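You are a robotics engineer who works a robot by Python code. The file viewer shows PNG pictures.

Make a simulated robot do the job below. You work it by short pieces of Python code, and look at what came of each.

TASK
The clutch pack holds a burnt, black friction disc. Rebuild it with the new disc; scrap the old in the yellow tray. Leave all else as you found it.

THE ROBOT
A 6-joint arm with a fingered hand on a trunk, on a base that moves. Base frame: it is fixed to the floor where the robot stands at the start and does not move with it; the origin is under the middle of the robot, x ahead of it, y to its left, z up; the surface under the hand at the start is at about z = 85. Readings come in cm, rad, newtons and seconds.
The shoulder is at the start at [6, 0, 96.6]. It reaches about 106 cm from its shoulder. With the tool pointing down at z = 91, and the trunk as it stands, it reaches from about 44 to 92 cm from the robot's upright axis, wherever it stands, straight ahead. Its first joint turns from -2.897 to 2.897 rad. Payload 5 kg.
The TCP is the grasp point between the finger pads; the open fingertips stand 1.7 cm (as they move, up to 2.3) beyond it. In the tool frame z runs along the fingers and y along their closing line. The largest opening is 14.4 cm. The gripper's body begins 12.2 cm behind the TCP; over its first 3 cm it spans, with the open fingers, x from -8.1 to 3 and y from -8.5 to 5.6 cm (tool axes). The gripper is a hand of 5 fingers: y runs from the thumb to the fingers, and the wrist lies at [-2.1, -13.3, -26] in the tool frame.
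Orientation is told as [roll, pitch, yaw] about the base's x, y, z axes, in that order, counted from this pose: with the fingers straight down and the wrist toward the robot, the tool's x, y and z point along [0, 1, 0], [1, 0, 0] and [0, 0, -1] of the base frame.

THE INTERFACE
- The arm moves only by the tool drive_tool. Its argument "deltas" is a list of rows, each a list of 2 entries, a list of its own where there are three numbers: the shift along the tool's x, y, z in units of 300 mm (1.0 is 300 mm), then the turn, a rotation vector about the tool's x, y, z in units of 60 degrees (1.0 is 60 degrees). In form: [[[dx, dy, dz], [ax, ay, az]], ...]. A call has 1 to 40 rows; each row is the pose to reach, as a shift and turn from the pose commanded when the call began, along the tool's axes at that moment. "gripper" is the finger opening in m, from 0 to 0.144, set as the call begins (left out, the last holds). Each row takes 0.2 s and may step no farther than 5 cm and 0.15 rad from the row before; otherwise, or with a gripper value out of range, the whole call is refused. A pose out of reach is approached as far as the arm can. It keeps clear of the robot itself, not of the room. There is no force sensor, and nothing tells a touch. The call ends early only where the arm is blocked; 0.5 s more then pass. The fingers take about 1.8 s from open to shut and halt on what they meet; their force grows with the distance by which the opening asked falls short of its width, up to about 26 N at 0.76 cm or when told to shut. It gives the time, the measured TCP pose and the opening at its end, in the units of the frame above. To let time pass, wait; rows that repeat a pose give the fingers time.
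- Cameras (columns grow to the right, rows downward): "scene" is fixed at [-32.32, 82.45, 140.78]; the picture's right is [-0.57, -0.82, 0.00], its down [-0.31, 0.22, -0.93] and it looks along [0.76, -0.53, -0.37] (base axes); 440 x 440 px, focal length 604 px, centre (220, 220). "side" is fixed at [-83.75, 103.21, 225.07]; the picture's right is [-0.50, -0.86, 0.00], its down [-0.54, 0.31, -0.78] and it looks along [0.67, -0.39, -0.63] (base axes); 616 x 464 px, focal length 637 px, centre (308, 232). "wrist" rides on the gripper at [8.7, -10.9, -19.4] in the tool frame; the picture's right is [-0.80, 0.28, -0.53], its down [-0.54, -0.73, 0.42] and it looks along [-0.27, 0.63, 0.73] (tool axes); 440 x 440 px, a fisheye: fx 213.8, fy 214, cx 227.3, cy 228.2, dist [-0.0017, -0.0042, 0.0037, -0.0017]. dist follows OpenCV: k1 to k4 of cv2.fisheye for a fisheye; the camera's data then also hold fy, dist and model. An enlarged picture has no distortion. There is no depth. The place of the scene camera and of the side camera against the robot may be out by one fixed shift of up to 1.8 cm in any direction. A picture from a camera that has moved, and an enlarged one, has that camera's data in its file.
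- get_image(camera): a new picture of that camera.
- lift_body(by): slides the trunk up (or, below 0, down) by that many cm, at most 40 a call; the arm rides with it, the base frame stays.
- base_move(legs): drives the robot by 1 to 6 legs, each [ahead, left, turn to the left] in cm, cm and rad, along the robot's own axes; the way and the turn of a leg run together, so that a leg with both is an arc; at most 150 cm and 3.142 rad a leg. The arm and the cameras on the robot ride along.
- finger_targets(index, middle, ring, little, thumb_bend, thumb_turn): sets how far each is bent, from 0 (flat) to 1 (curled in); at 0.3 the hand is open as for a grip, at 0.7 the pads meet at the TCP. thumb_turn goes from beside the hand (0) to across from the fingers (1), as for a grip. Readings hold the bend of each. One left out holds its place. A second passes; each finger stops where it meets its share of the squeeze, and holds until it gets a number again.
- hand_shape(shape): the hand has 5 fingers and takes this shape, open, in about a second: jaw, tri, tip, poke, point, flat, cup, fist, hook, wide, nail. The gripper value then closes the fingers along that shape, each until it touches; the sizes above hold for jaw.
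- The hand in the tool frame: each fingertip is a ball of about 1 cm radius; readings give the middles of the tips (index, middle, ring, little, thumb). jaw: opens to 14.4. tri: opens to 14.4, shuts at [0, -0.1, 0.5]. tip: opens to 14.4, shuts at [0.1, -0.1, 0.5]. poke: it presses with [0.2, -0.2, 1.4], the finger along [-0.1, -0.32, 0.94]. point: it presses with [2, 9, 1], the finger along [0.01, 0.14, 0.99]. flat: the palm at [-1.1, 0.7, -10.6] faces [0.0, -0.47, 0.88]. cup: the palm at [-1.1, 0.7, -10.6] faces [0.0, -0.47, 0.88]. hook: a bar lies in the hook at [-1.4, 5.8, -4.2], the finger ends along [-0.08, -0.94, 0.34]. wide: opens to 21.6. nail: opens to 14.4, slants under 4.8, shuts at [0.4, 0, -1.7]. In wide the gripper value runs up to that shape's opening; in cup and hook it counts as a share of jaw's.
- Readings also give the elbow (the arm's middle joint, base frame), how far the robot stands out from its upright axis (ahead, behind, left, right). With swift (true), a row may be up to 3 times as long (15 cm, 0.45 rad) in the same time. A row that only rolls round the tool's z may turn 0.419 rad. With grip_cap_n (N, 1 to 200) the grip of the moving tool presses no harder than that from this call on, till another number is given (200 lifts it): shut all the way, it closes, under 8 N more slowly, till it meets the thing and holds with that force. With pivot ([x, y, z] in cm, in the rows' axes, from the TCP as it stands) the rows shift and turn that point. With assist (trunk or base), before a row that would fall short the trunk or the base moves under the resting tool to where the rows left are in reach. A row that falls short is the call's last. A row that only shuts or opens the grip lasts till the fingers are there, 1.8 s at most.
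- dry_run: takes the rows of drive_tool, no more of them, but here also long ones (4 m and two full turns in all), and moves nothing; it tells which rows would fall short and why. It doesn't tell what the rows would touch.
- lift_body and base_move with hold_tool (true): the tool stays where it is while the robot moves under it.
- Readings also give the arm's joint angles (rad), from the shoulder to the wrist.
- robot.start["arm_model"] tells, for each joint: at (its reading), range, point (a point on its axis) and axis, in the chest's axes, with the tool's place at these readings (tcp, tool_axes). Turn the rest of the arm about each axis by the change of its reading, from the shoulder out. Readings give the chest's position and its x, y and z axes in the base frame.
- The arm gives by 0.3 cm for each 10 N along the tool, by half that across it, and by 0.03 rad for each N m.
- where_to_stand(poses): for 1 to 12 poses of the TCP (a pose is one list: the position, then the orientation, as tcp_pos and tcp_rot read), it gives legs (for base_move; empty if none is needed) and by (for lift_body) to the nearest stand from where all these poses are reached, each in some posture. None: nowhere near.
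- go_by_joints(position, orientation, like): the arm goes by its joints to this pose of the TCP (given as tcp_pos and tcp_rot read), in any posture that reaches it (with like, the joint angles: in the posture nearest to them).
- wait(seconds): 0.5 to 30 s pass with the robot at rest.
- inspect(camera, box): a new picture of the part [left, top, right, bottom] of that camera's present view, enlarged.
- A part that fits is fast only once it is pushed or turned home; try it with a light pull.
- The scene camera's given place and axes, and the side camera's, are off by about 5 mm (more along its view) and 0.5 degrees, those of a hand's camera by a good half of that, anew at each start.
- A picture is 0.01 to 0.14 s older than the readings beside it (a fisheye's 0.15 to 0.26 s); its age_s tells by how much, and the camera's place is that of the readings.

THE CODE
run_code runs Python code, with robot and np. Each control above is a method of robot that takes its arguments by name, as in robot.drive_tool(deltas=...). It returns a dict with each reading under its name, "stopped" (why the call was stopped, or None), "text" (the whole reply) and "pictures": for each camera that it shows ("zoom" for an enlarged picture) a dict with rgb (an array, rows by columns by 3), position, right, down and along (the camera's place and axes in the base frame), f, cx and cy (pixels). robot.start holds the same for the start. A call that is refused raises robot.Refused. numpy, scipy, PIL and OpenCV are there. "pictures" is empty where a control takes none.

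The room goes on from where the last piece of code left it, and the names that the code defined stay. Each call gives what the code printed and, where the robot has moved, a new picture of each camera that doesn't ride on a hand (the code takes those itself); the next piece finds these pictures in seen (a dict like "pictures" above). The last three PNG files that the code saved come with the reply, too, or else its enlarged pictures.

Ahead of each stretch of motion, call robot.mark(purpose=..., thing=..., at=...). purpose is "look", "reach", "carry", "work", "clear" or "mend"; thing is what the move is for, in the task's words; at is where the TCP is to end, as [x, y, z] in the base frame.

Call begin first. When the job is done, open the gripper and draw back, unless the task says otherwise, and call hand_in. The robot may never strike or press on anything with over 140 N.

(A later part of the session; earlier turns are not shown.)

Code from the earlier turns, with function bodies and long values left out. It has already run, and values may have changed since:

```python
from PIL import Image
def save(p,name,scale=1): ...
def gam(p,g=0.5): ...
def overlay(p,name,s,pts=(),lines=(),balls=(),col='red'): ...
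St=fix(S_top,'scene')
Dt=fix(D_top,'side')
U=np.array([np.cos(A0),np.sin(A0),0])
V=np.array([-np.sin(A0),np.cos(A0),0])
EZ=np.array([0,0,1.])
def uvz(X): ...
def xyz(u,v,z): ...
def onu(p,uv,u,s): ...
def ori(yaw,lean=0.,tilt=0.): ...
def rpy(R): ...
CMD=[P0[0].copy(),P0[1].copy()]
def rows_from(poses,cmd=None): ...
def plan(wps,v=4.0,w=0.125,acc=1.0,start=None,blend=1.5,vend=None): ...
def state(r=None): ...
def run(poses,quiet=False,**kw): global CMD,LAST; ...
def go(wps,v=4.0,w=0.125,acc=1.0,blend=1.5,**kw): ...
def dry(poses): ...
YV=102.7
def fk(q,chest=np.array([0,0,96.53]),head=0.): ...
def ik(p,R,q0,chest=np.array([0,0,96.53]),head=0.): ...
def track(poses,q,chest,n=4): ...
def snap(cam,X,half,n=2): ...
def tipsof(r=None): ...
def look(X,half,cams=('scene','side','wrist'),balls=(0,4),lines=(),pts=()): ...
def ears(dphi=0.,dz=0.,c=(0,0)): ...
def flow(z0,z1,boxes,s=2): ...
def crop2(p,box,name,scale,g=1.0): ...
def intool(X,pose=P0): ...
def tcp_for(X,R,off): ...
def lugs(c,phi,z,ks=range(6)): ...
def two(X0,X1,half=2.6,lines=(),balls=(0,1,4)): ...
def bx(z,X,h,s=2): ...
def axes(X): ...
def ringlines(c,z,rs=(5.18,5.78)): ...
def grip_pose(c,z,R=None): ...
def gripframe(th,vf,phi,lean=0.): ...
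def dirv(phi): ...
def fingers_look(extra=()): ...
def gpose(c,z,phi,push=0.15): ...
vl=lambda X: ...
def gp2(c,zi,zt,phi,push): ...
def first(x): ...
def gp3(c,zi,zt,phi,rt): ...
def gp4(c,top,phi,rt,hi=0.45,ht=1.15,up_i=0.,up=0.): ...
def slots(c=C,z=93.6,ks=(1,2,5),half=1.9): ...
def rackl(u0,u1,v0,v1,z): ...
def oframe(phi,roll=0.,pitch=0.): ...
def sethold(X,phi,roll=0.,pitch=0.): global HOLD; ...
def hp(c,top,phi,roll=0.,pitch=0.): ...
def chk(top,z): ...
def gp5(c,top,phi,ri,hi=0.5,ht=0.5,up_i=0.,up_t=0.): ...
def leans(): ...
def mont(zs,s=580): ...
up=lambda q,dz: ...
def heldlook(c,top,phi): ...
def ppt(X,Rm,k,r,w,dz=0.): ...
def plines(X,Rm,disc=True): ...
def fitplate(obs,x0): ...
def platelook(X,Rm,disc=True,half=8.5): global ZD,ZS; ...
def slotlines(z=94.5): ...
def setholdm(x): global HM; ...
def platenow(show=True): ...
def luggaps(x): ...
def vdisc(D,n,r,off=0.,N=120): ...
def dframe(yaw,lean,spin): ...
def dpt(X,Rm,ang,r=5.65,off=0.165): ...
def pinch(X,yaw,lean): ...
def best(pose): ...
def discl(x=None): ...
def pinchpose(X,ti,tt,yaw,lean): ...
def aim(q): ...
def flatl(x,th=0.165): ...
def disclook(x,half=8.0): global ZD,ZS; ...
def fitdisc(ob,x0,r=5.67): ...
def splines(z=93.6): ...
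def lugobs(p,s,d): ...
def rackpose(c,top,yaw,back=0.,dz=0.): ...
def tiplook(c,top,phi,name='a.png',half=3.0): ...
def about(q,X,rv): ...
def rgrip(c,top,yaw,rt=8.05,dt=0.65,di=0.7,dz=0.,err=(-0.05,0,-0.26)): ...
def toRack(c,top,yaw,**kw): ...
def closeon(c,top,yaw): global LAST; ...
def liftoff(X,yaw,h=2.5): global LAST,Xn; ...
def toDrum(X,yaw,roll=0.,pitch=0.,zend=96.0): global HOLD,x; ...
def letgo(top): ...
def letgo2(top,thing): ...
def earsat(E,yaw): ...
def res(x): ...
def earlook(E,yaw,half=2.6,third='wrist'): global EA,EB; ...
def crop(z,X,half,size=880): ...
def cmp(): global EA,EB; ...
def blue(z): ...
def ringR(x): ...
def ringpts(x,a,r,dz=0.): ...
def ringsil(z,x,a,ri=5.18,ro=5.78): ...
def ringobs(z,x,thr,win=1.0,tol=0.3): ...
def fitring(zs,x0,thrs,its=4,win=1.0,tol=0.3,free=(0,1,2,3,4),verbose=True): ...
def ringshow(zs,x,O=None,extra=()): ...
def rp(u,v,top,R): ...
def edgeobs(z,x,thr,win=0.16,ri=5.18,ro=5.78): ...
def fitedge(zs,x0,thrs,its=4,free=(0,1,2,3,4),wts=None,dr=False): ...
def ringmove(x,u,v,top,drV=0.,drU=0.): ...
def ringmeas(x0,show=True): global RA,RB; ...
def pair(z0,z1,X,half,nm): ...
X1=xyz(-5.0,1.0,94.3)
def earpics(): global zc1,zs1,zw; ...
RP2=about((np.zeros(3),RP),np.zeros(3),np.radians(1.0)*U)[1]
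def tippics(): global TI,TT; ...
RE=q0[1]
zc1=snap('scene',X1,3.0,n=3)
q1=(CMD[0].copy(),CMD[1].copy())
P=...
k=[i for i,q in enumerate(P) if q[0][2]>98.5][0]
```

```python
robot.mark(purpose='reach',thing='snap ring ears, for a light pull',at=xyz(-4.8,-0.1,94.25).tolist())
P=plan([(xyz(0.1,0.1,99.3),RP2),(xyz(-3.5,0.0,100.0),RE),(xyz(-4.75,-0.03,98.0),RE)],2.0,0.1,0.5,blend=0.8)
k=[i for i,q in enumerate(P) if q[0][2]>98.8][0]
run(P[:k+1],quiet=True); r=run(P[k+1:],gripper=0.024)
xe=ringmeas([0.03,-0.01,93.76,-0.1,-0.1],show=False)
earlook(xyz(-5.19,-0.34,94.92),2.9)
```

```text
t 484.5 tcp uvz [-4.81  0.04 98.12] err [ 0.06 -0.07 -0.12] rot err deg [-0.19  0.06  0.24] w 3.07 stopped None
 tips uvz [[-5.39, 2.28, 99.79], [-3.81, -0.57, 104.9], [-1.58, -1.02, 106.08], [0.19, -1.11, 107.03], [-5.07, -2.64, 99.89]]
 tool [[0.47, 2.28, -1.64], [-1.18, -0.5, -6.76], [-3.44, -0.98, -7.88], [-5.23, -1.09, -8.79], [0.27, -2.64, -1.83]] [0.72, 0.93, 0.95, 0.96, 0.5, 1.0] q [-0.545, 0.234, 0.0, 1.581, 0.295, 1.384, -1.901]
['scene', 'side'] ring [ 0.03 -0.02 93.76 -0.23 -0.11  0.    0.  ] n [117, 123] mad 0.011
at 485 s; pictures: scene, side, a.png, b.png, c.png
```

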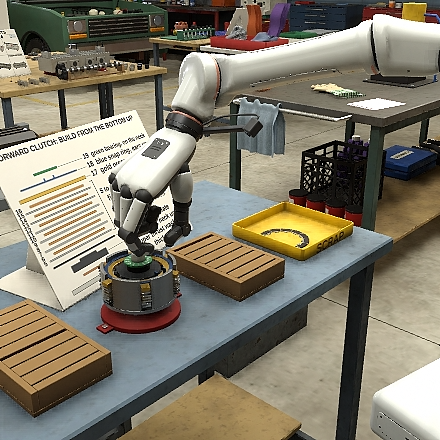

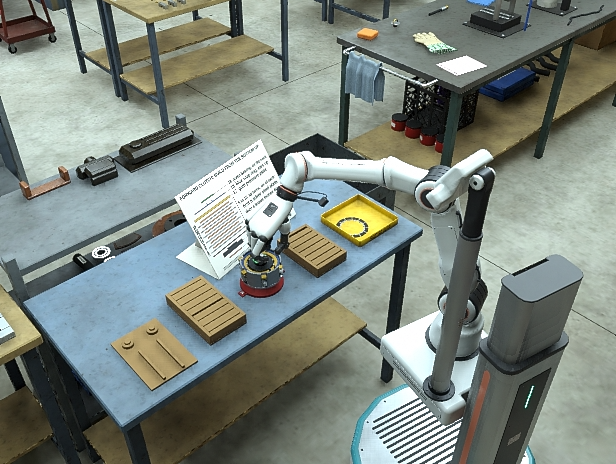

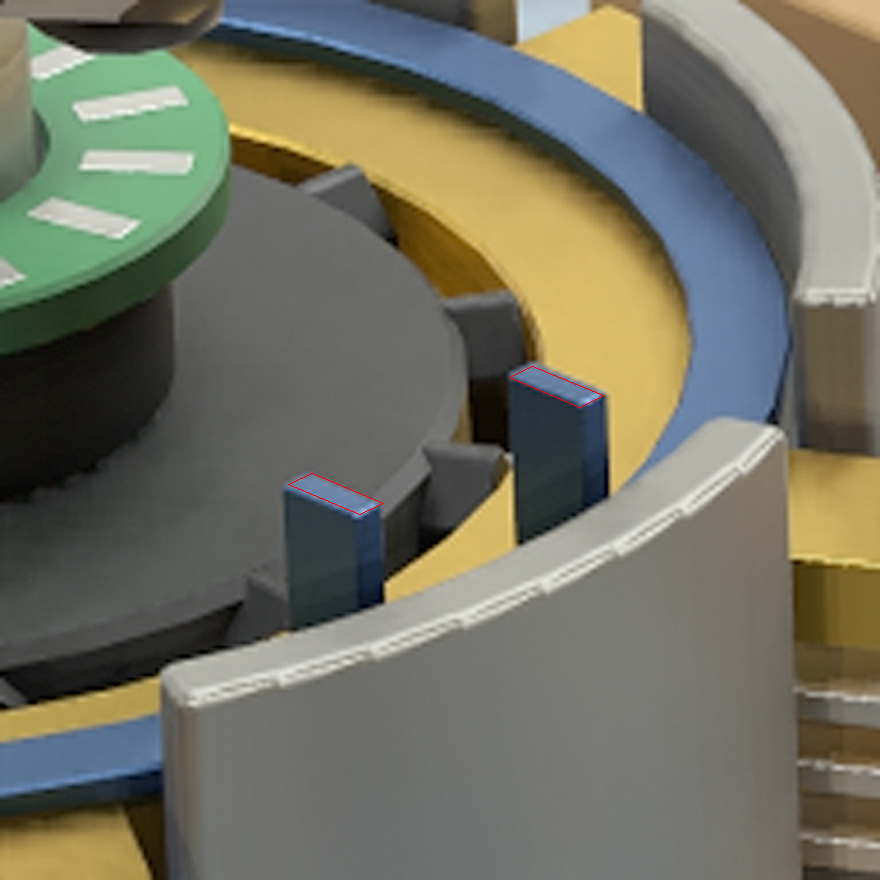

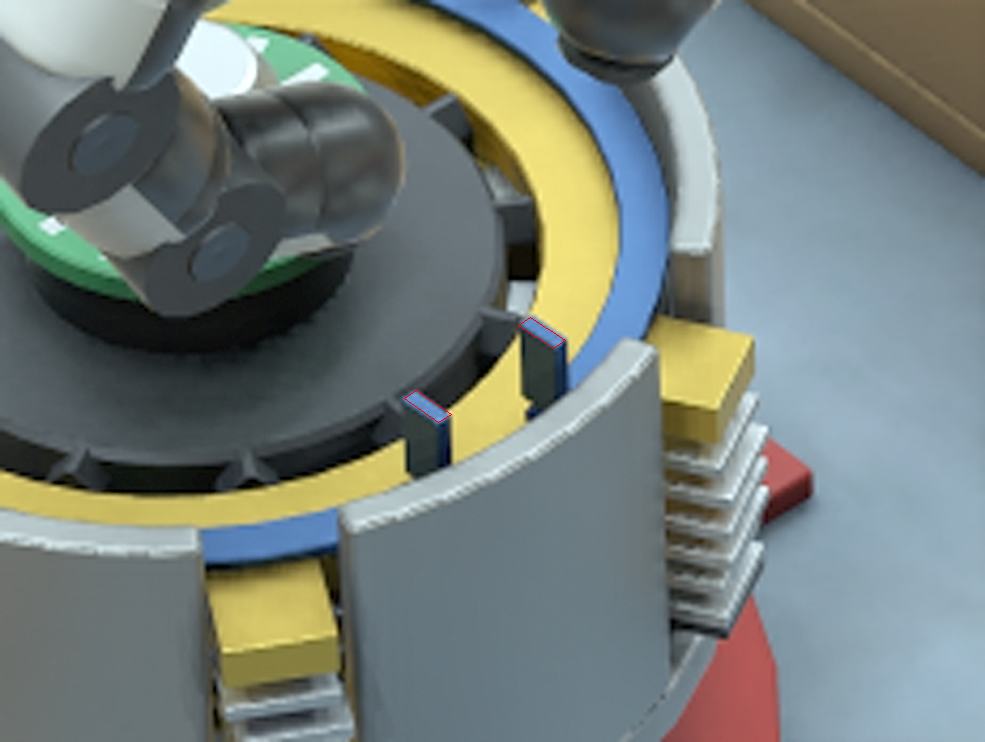

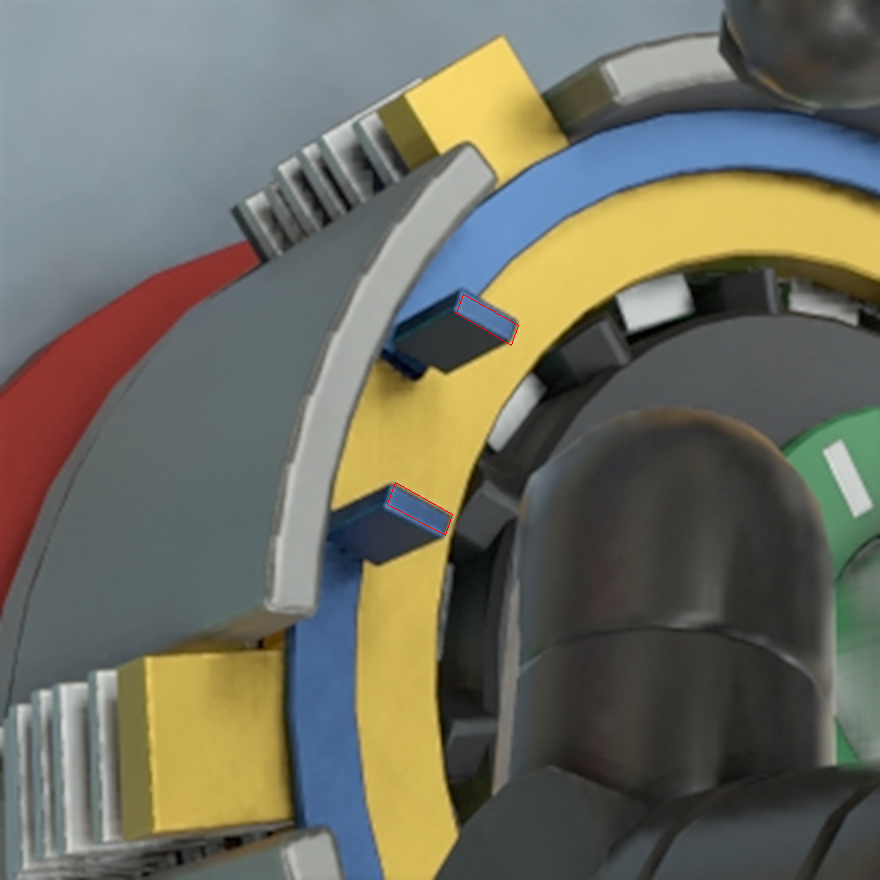

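```python
qe=(xyz(-4.75,-0.08,94.1),RE)
r=go([qe],v=1.2,acc=0.35,quiet=True)
r=run([qe]*2,gripper=0.0,grip_cap_n=7,quiet=True)
r=run([qe],gripper=0.0,grip_cap_n=9)
xe=ringmeas([0.03,-0.01,93.76,-0.1,-0.1],show=False); zb4=snap('scene',X1,3.0,n=3)
robot.mark(purpose='work',thing='snap ring: light pull check',at=xyz(-4.85,-0.1,94.4).tolist())
r=go([(qe[0]+0.34*EZ,qe[1])],v=0.15,acc=0.2)
xe=ringmeas([0.03,-0.01,93.77,-0.2,0.2],show=False); zc1=snap('scene',X1,3.0,n=3); pair(zb4,zc1,X1,3.0,'a.png')
```

```text
t 488.6 tcp uvz [-4.85 -0.03 94.39] err [ 0.1  -0.05 -0.29] rot err deg [-0.19  0.06  0.24] w 1.35 stopped None
 tips uvz [[-5.36, 1.62, 95.96], [-3.88, -0.39, 102.73], [-1.56, -0.89, 103.78], [0.08, -0.92, 104.46], [-5.24, -1.96, 96.18]]
 tool [[0.42, 1.69, -1.55], [-1.2, -0.21, -8.31], [-3.54, -0.75, -9.31], [-5.2, -0.81, -9.94], [0.38, -1.88, -1.84]] [0.73, 1.0, 1.0, 1.0, 0.51, 1.0] q [-0.543, 0.255, 0.0, 1.648, 0.349, 1.302, -1.934]
['scene', 'side'] ring [ 0.06 -0.03 93.74 -0.27 -0.09  0.    0.  ] n [82, 80] mad 0.008
t 489.5 tcp uvz [-4.9  -0.05 94.44] err [ 0.15 -0.03  0.  ] rot err deg [-0.07 -0.05  0.12] w 1.3 stopped None
 tips uvz [[-5.4, 1.6, 96.01], [-3.91, -0.39, 102.77], [-1.59, -0.88, 103.83], [0.06, -0.91, 104.5], [-5.15, -2.01, 96.19]]
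 tool [[0.42, 1.69, -1.55], [-1.2, -0.21, -8.31], [-3.54, -0.75, -9.31], [-5.2, -0.81, -9.94], [0.26, -1.92, -1.79]] [0.73, 1.0, 1.0, 1.0, 0.51, 1.0] q [-0.543, 0.253, 0.0, 1.648, 0.346, 1.306, -1.934]
['scene', 'side'] ring [ 0.06 -0.03 93.74 -0.29 -0.06  0.    0.  ] n [80, 78] mad 0.007
at 489 s; pictures: scene, side, a.png
```

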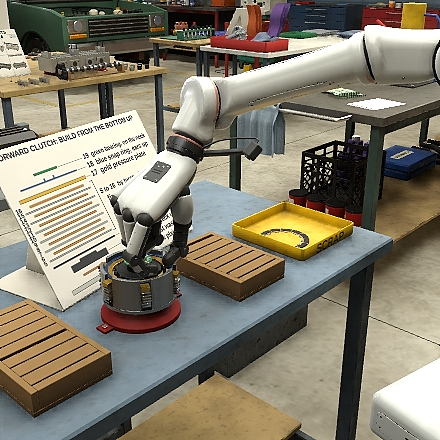

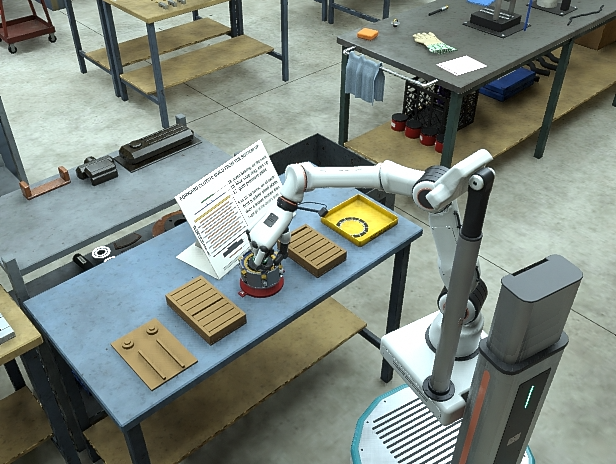

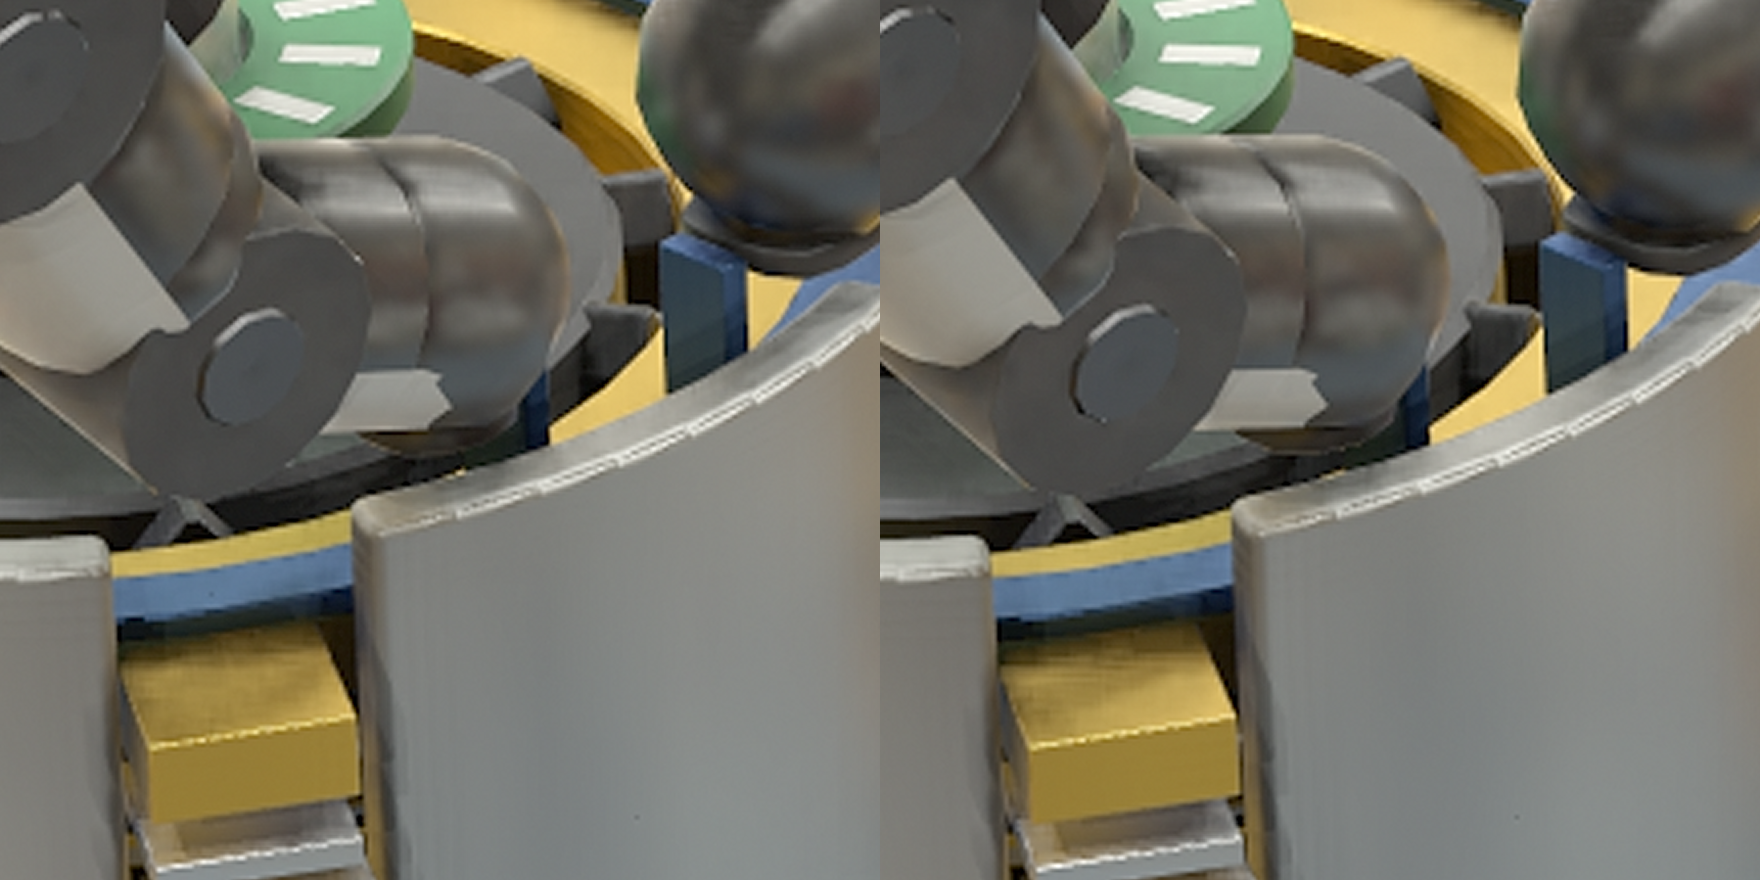

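```python
PEND=xyz(-16,-2,113)
robot.mark(purpose='clear',thing='clutch pack',at=PEND.tolist())
r=run([(qe[0]+0.15*EZ,qe[1]),(qe[0]+0.1*EZ,qe[1])],gripper=0.026,grip_cap_n=200,quiet=True)
P=plan([(qe[0]+6.0*EZ,RE,2.0),(PEND,ori(YV,0,0),4.0)],4.0,0.1,0.6,blend=1.2)
k=[i for i,q in enumerate(P) if q[0][2]>100][0]
print(dry(P) if False else '',k,len(P))
run(P[:k+1],quiet=True); r=run(P[k+1:],gripper=0.12)
xe=ringmeas([0.03,-0.01,93.76,-0.1,-0.1],show=False)
Xc=xyz(0,0,92.5); FA=snap('scene',Xc,8,n=4); FB=snap('side',Xc,8.5,n=4)
pair(St,FA,Xc,7.3,'a.png'); pair(Dt,FB,Xc,7.5,'b.png')
```

```text
4 13
t 494.1 tcp uvz [-16.04  -2.14 113.08] err [ 0.04  0.14 -0.08] rot err deg [-0.17 -0.06  0.03] w 12.02 stopped None
 tips uvz [[-16.11, 4.83, 112.5], [-14.78, -2.66, 119.8], [-12.57, -3.14, 121.05], [-10.82, -3.29, 121.89], [-15.98, -9.27, 112.59]]
 tool [[0.06, 6.97, 0.6], [-1.25, -0.5, -6.72], [-3.46, -0.98, -7.98], [-5.21, -1.13, -8.82], [-0.05, -7.13, 0.47]] [0.36, 0.93, 0.95, 0.96, 0.37, 0.98] q [-0.586, -0.068, 0.0, 1.564, 0.093, 1.696, -1.747]
['scene', 'side'] ring [ 0.03 -0.02 93.76 -0.22 -0.1   0.    0.  ] n [125, 148] mad 0.009
at 494 s; pictures: scene, side, a.png, b.png
```

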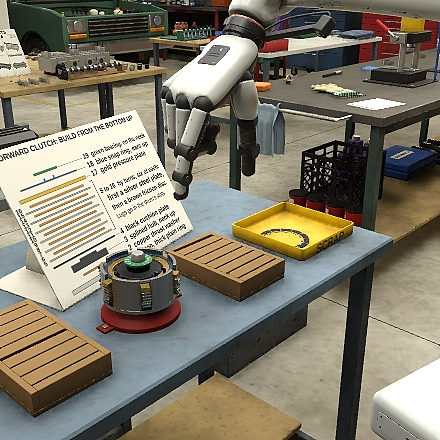

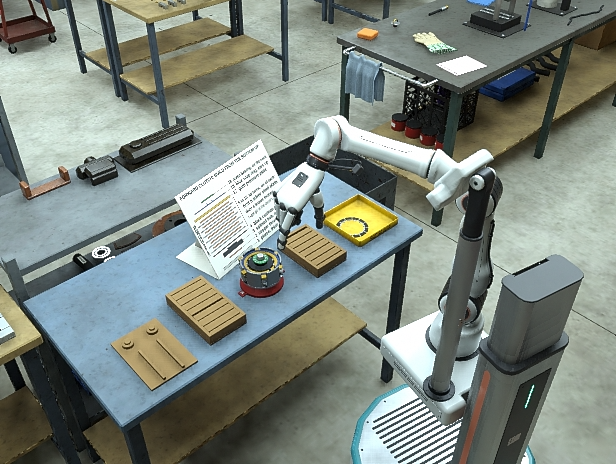

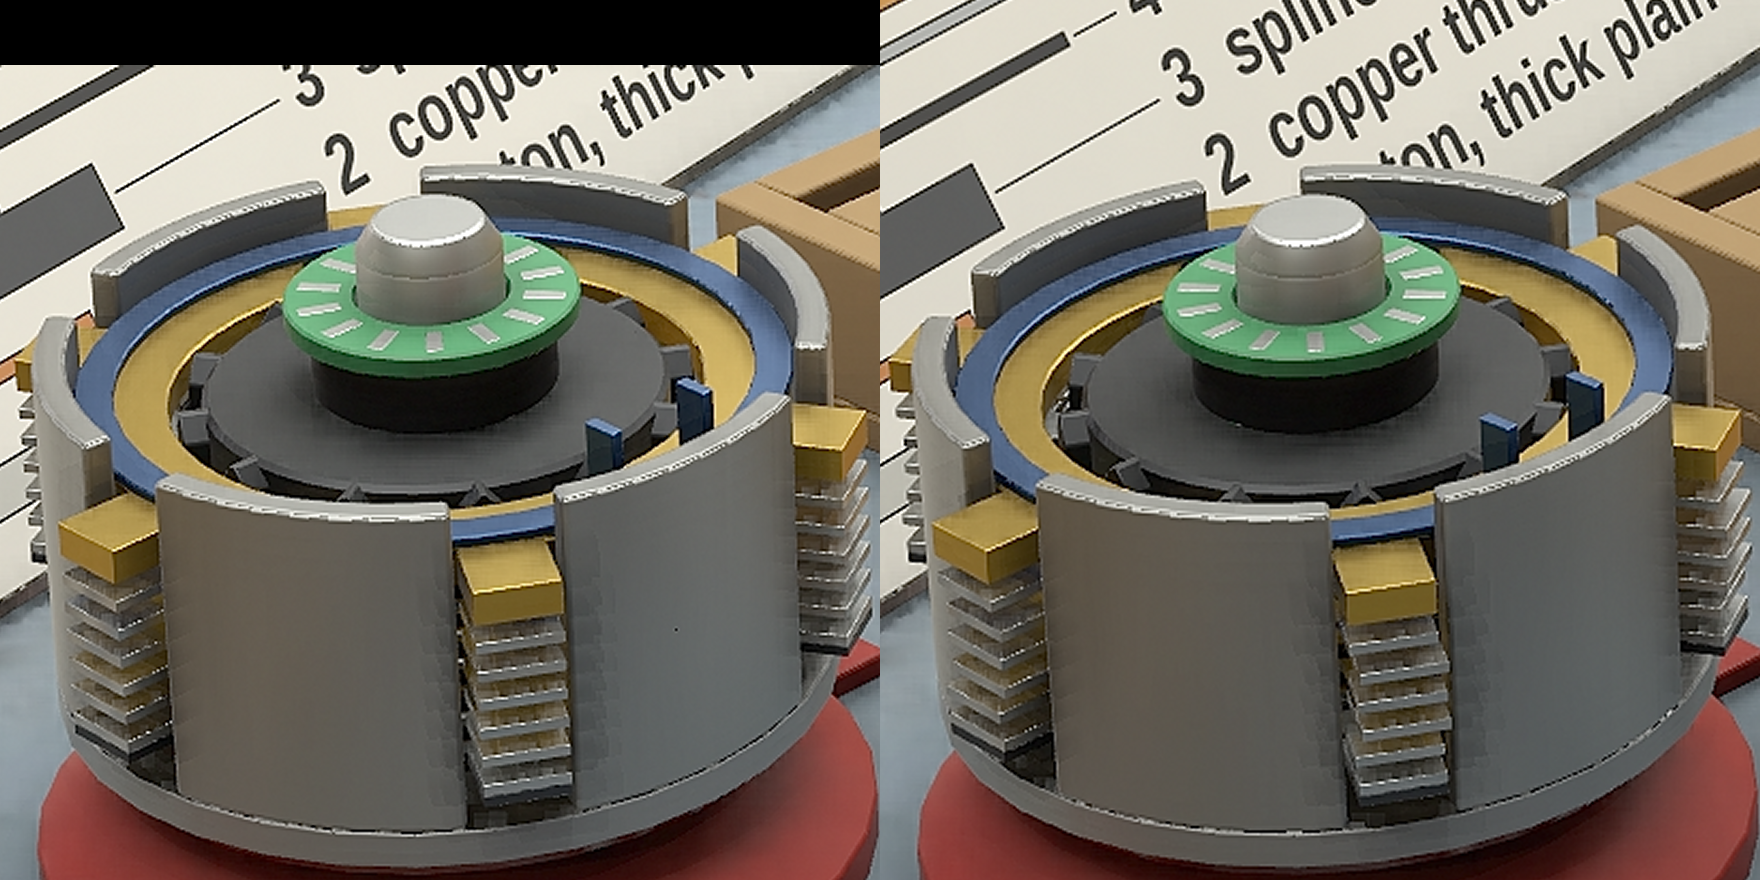

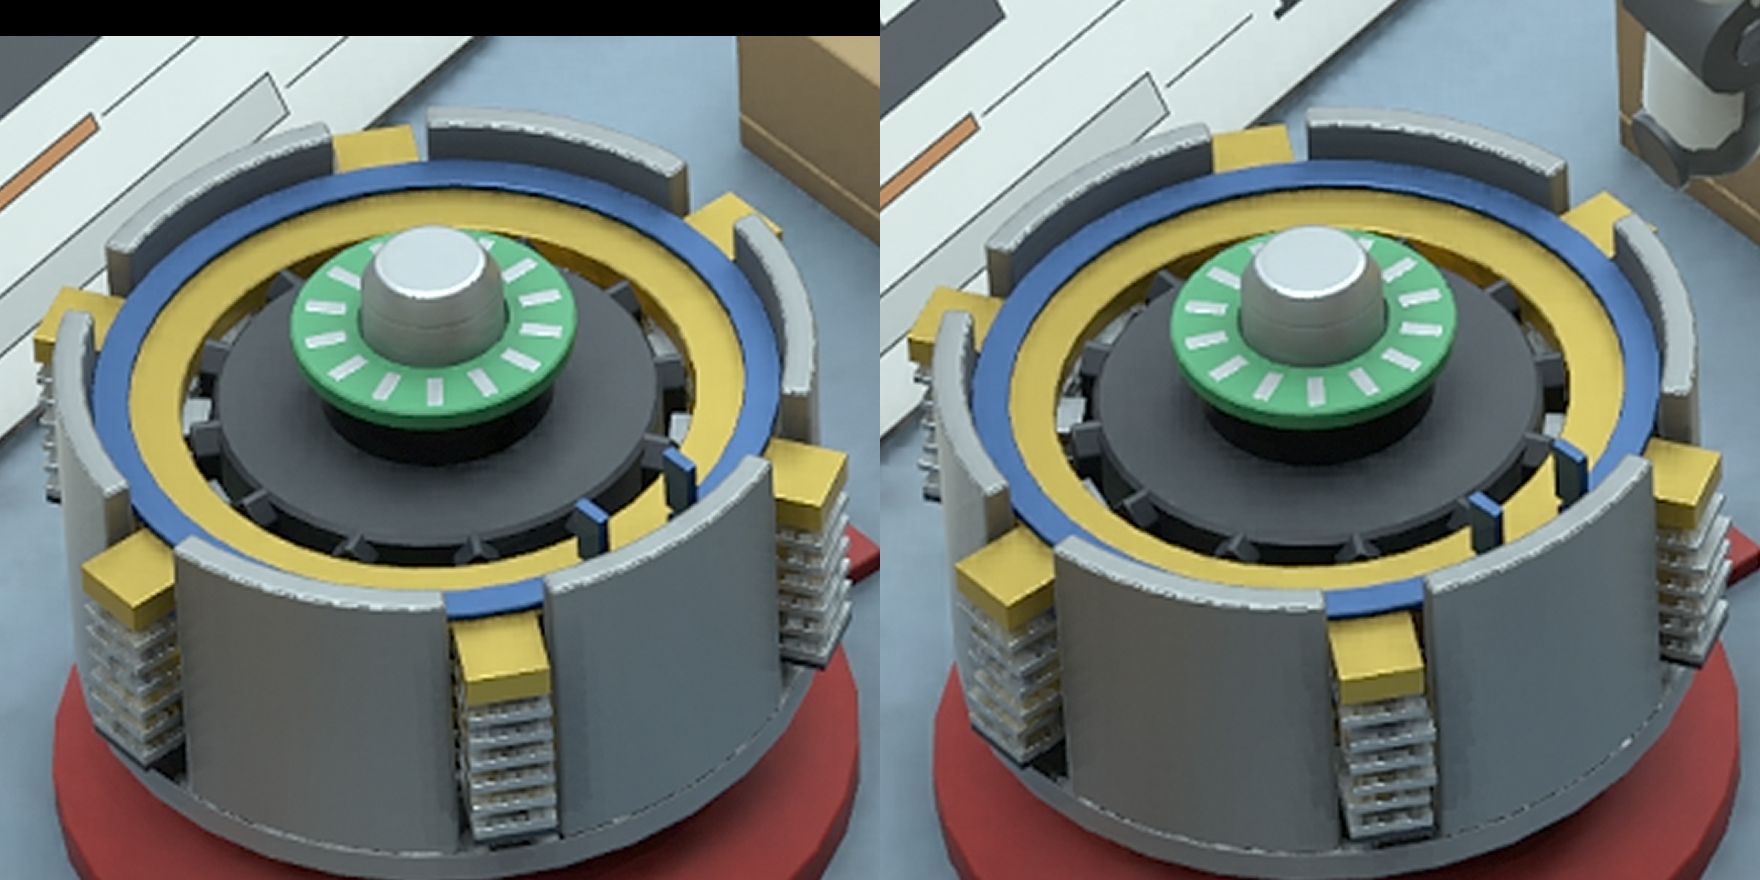

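```python
s0=robot.start['pictures']['side']['rgb']; s1=robot.get_image(camera='side')['pictures']['side']['rgb']
box=(20,120,440,420)
Mo=Image.new('RGB',(1848,660))
for j,a in enumerate((s0,s1)): Mo.paste(Image.fromarray(a).crop(box).resize((924,660),Image.LANCZOS),(924*j,0))
Mo.save('a.png')
z=robot.inspect(camera='side',box=[315,185,405,253])['pictures']['zoom']; save(z,'b.png',1.5)
z=robot.inspect(camera='side',box=[100,260,260,400])['pictures']['zoom']; save(z,'c.png',1.5)
```

```text
at 494 s; pictures: a.png, b.png, c.png
```

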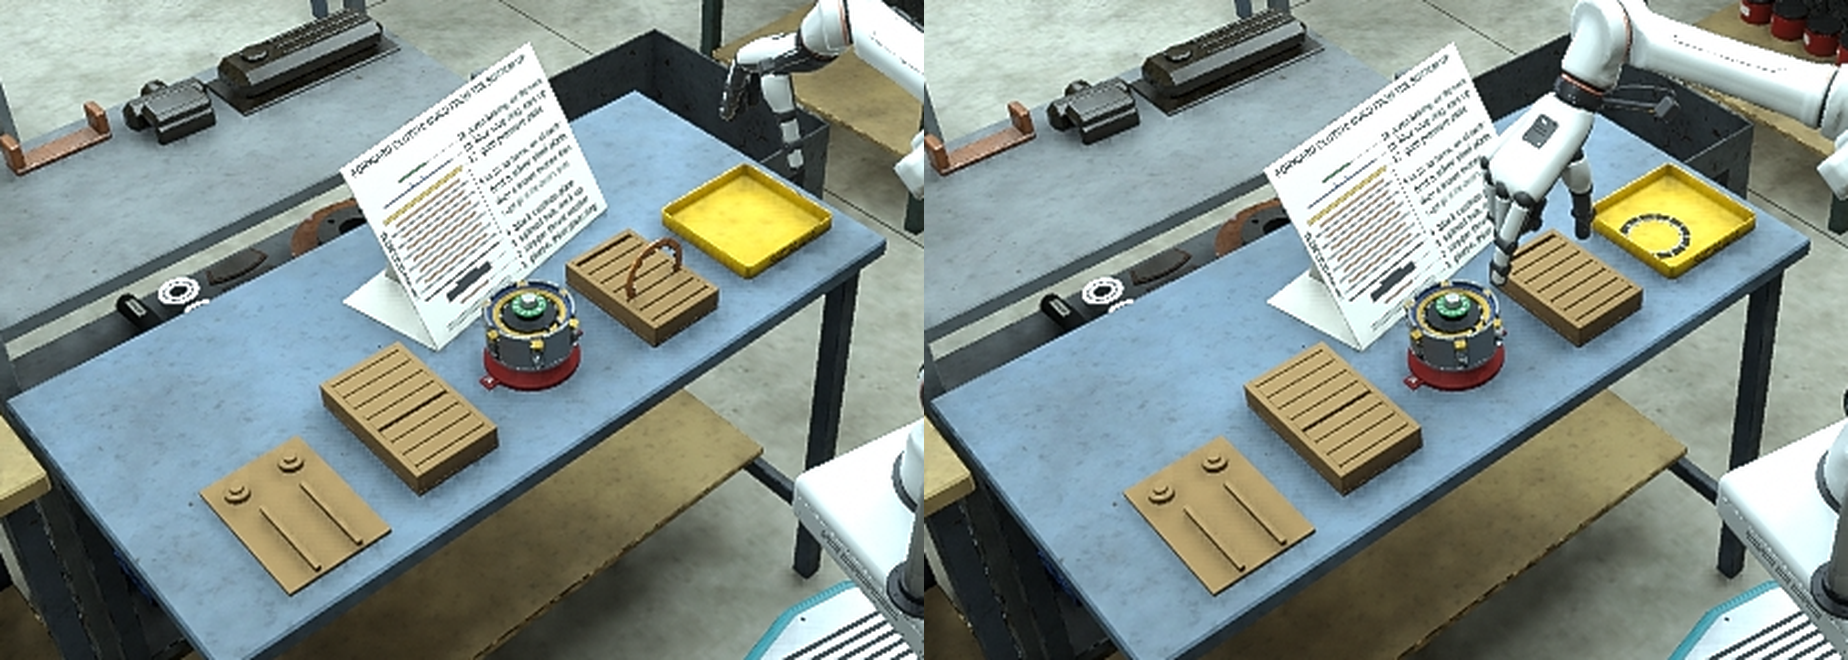

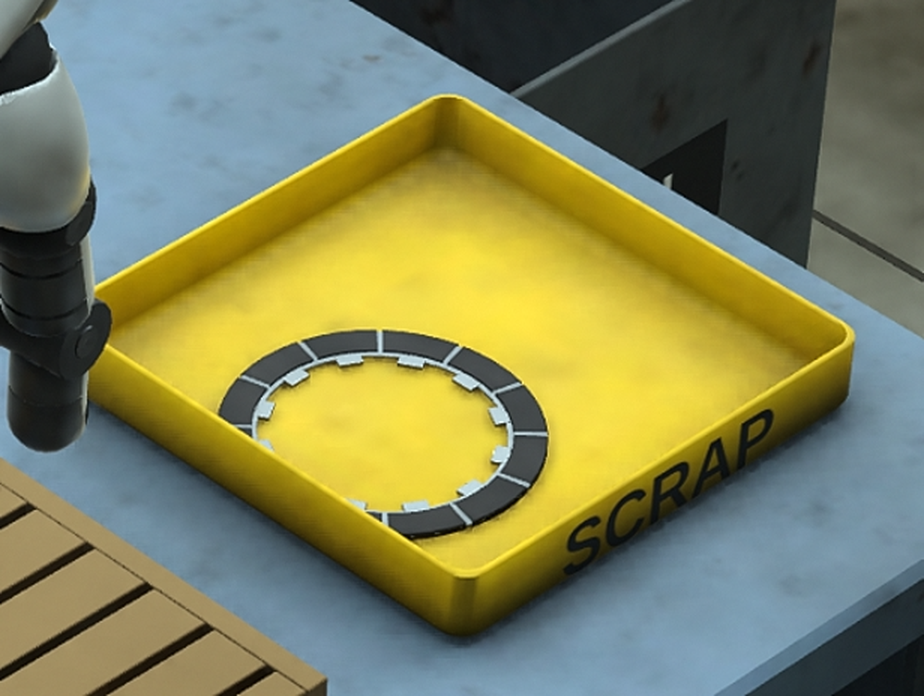

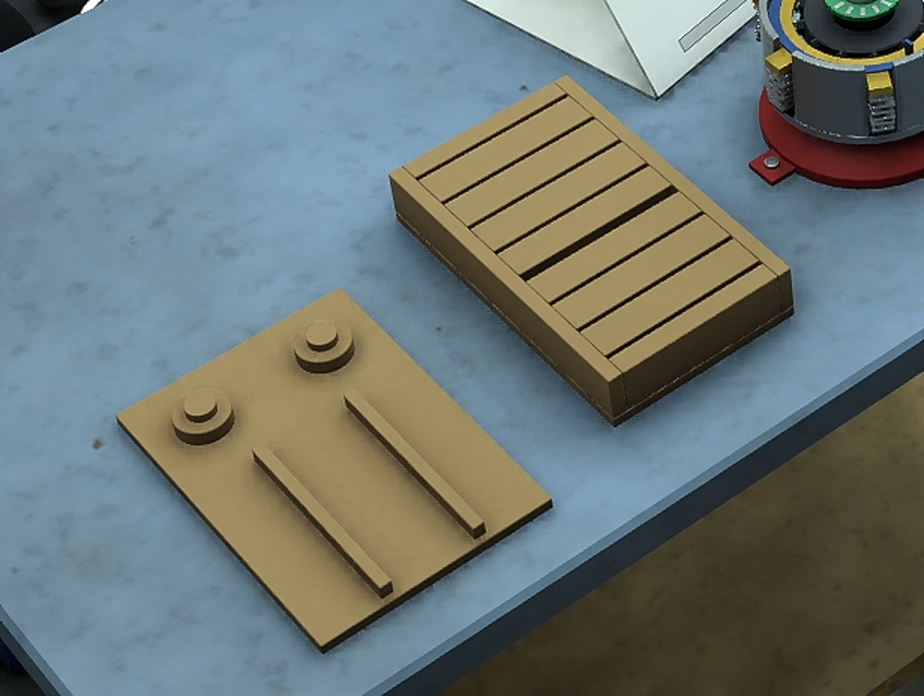

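Request:
hand_in()

```text
Handed in.
```

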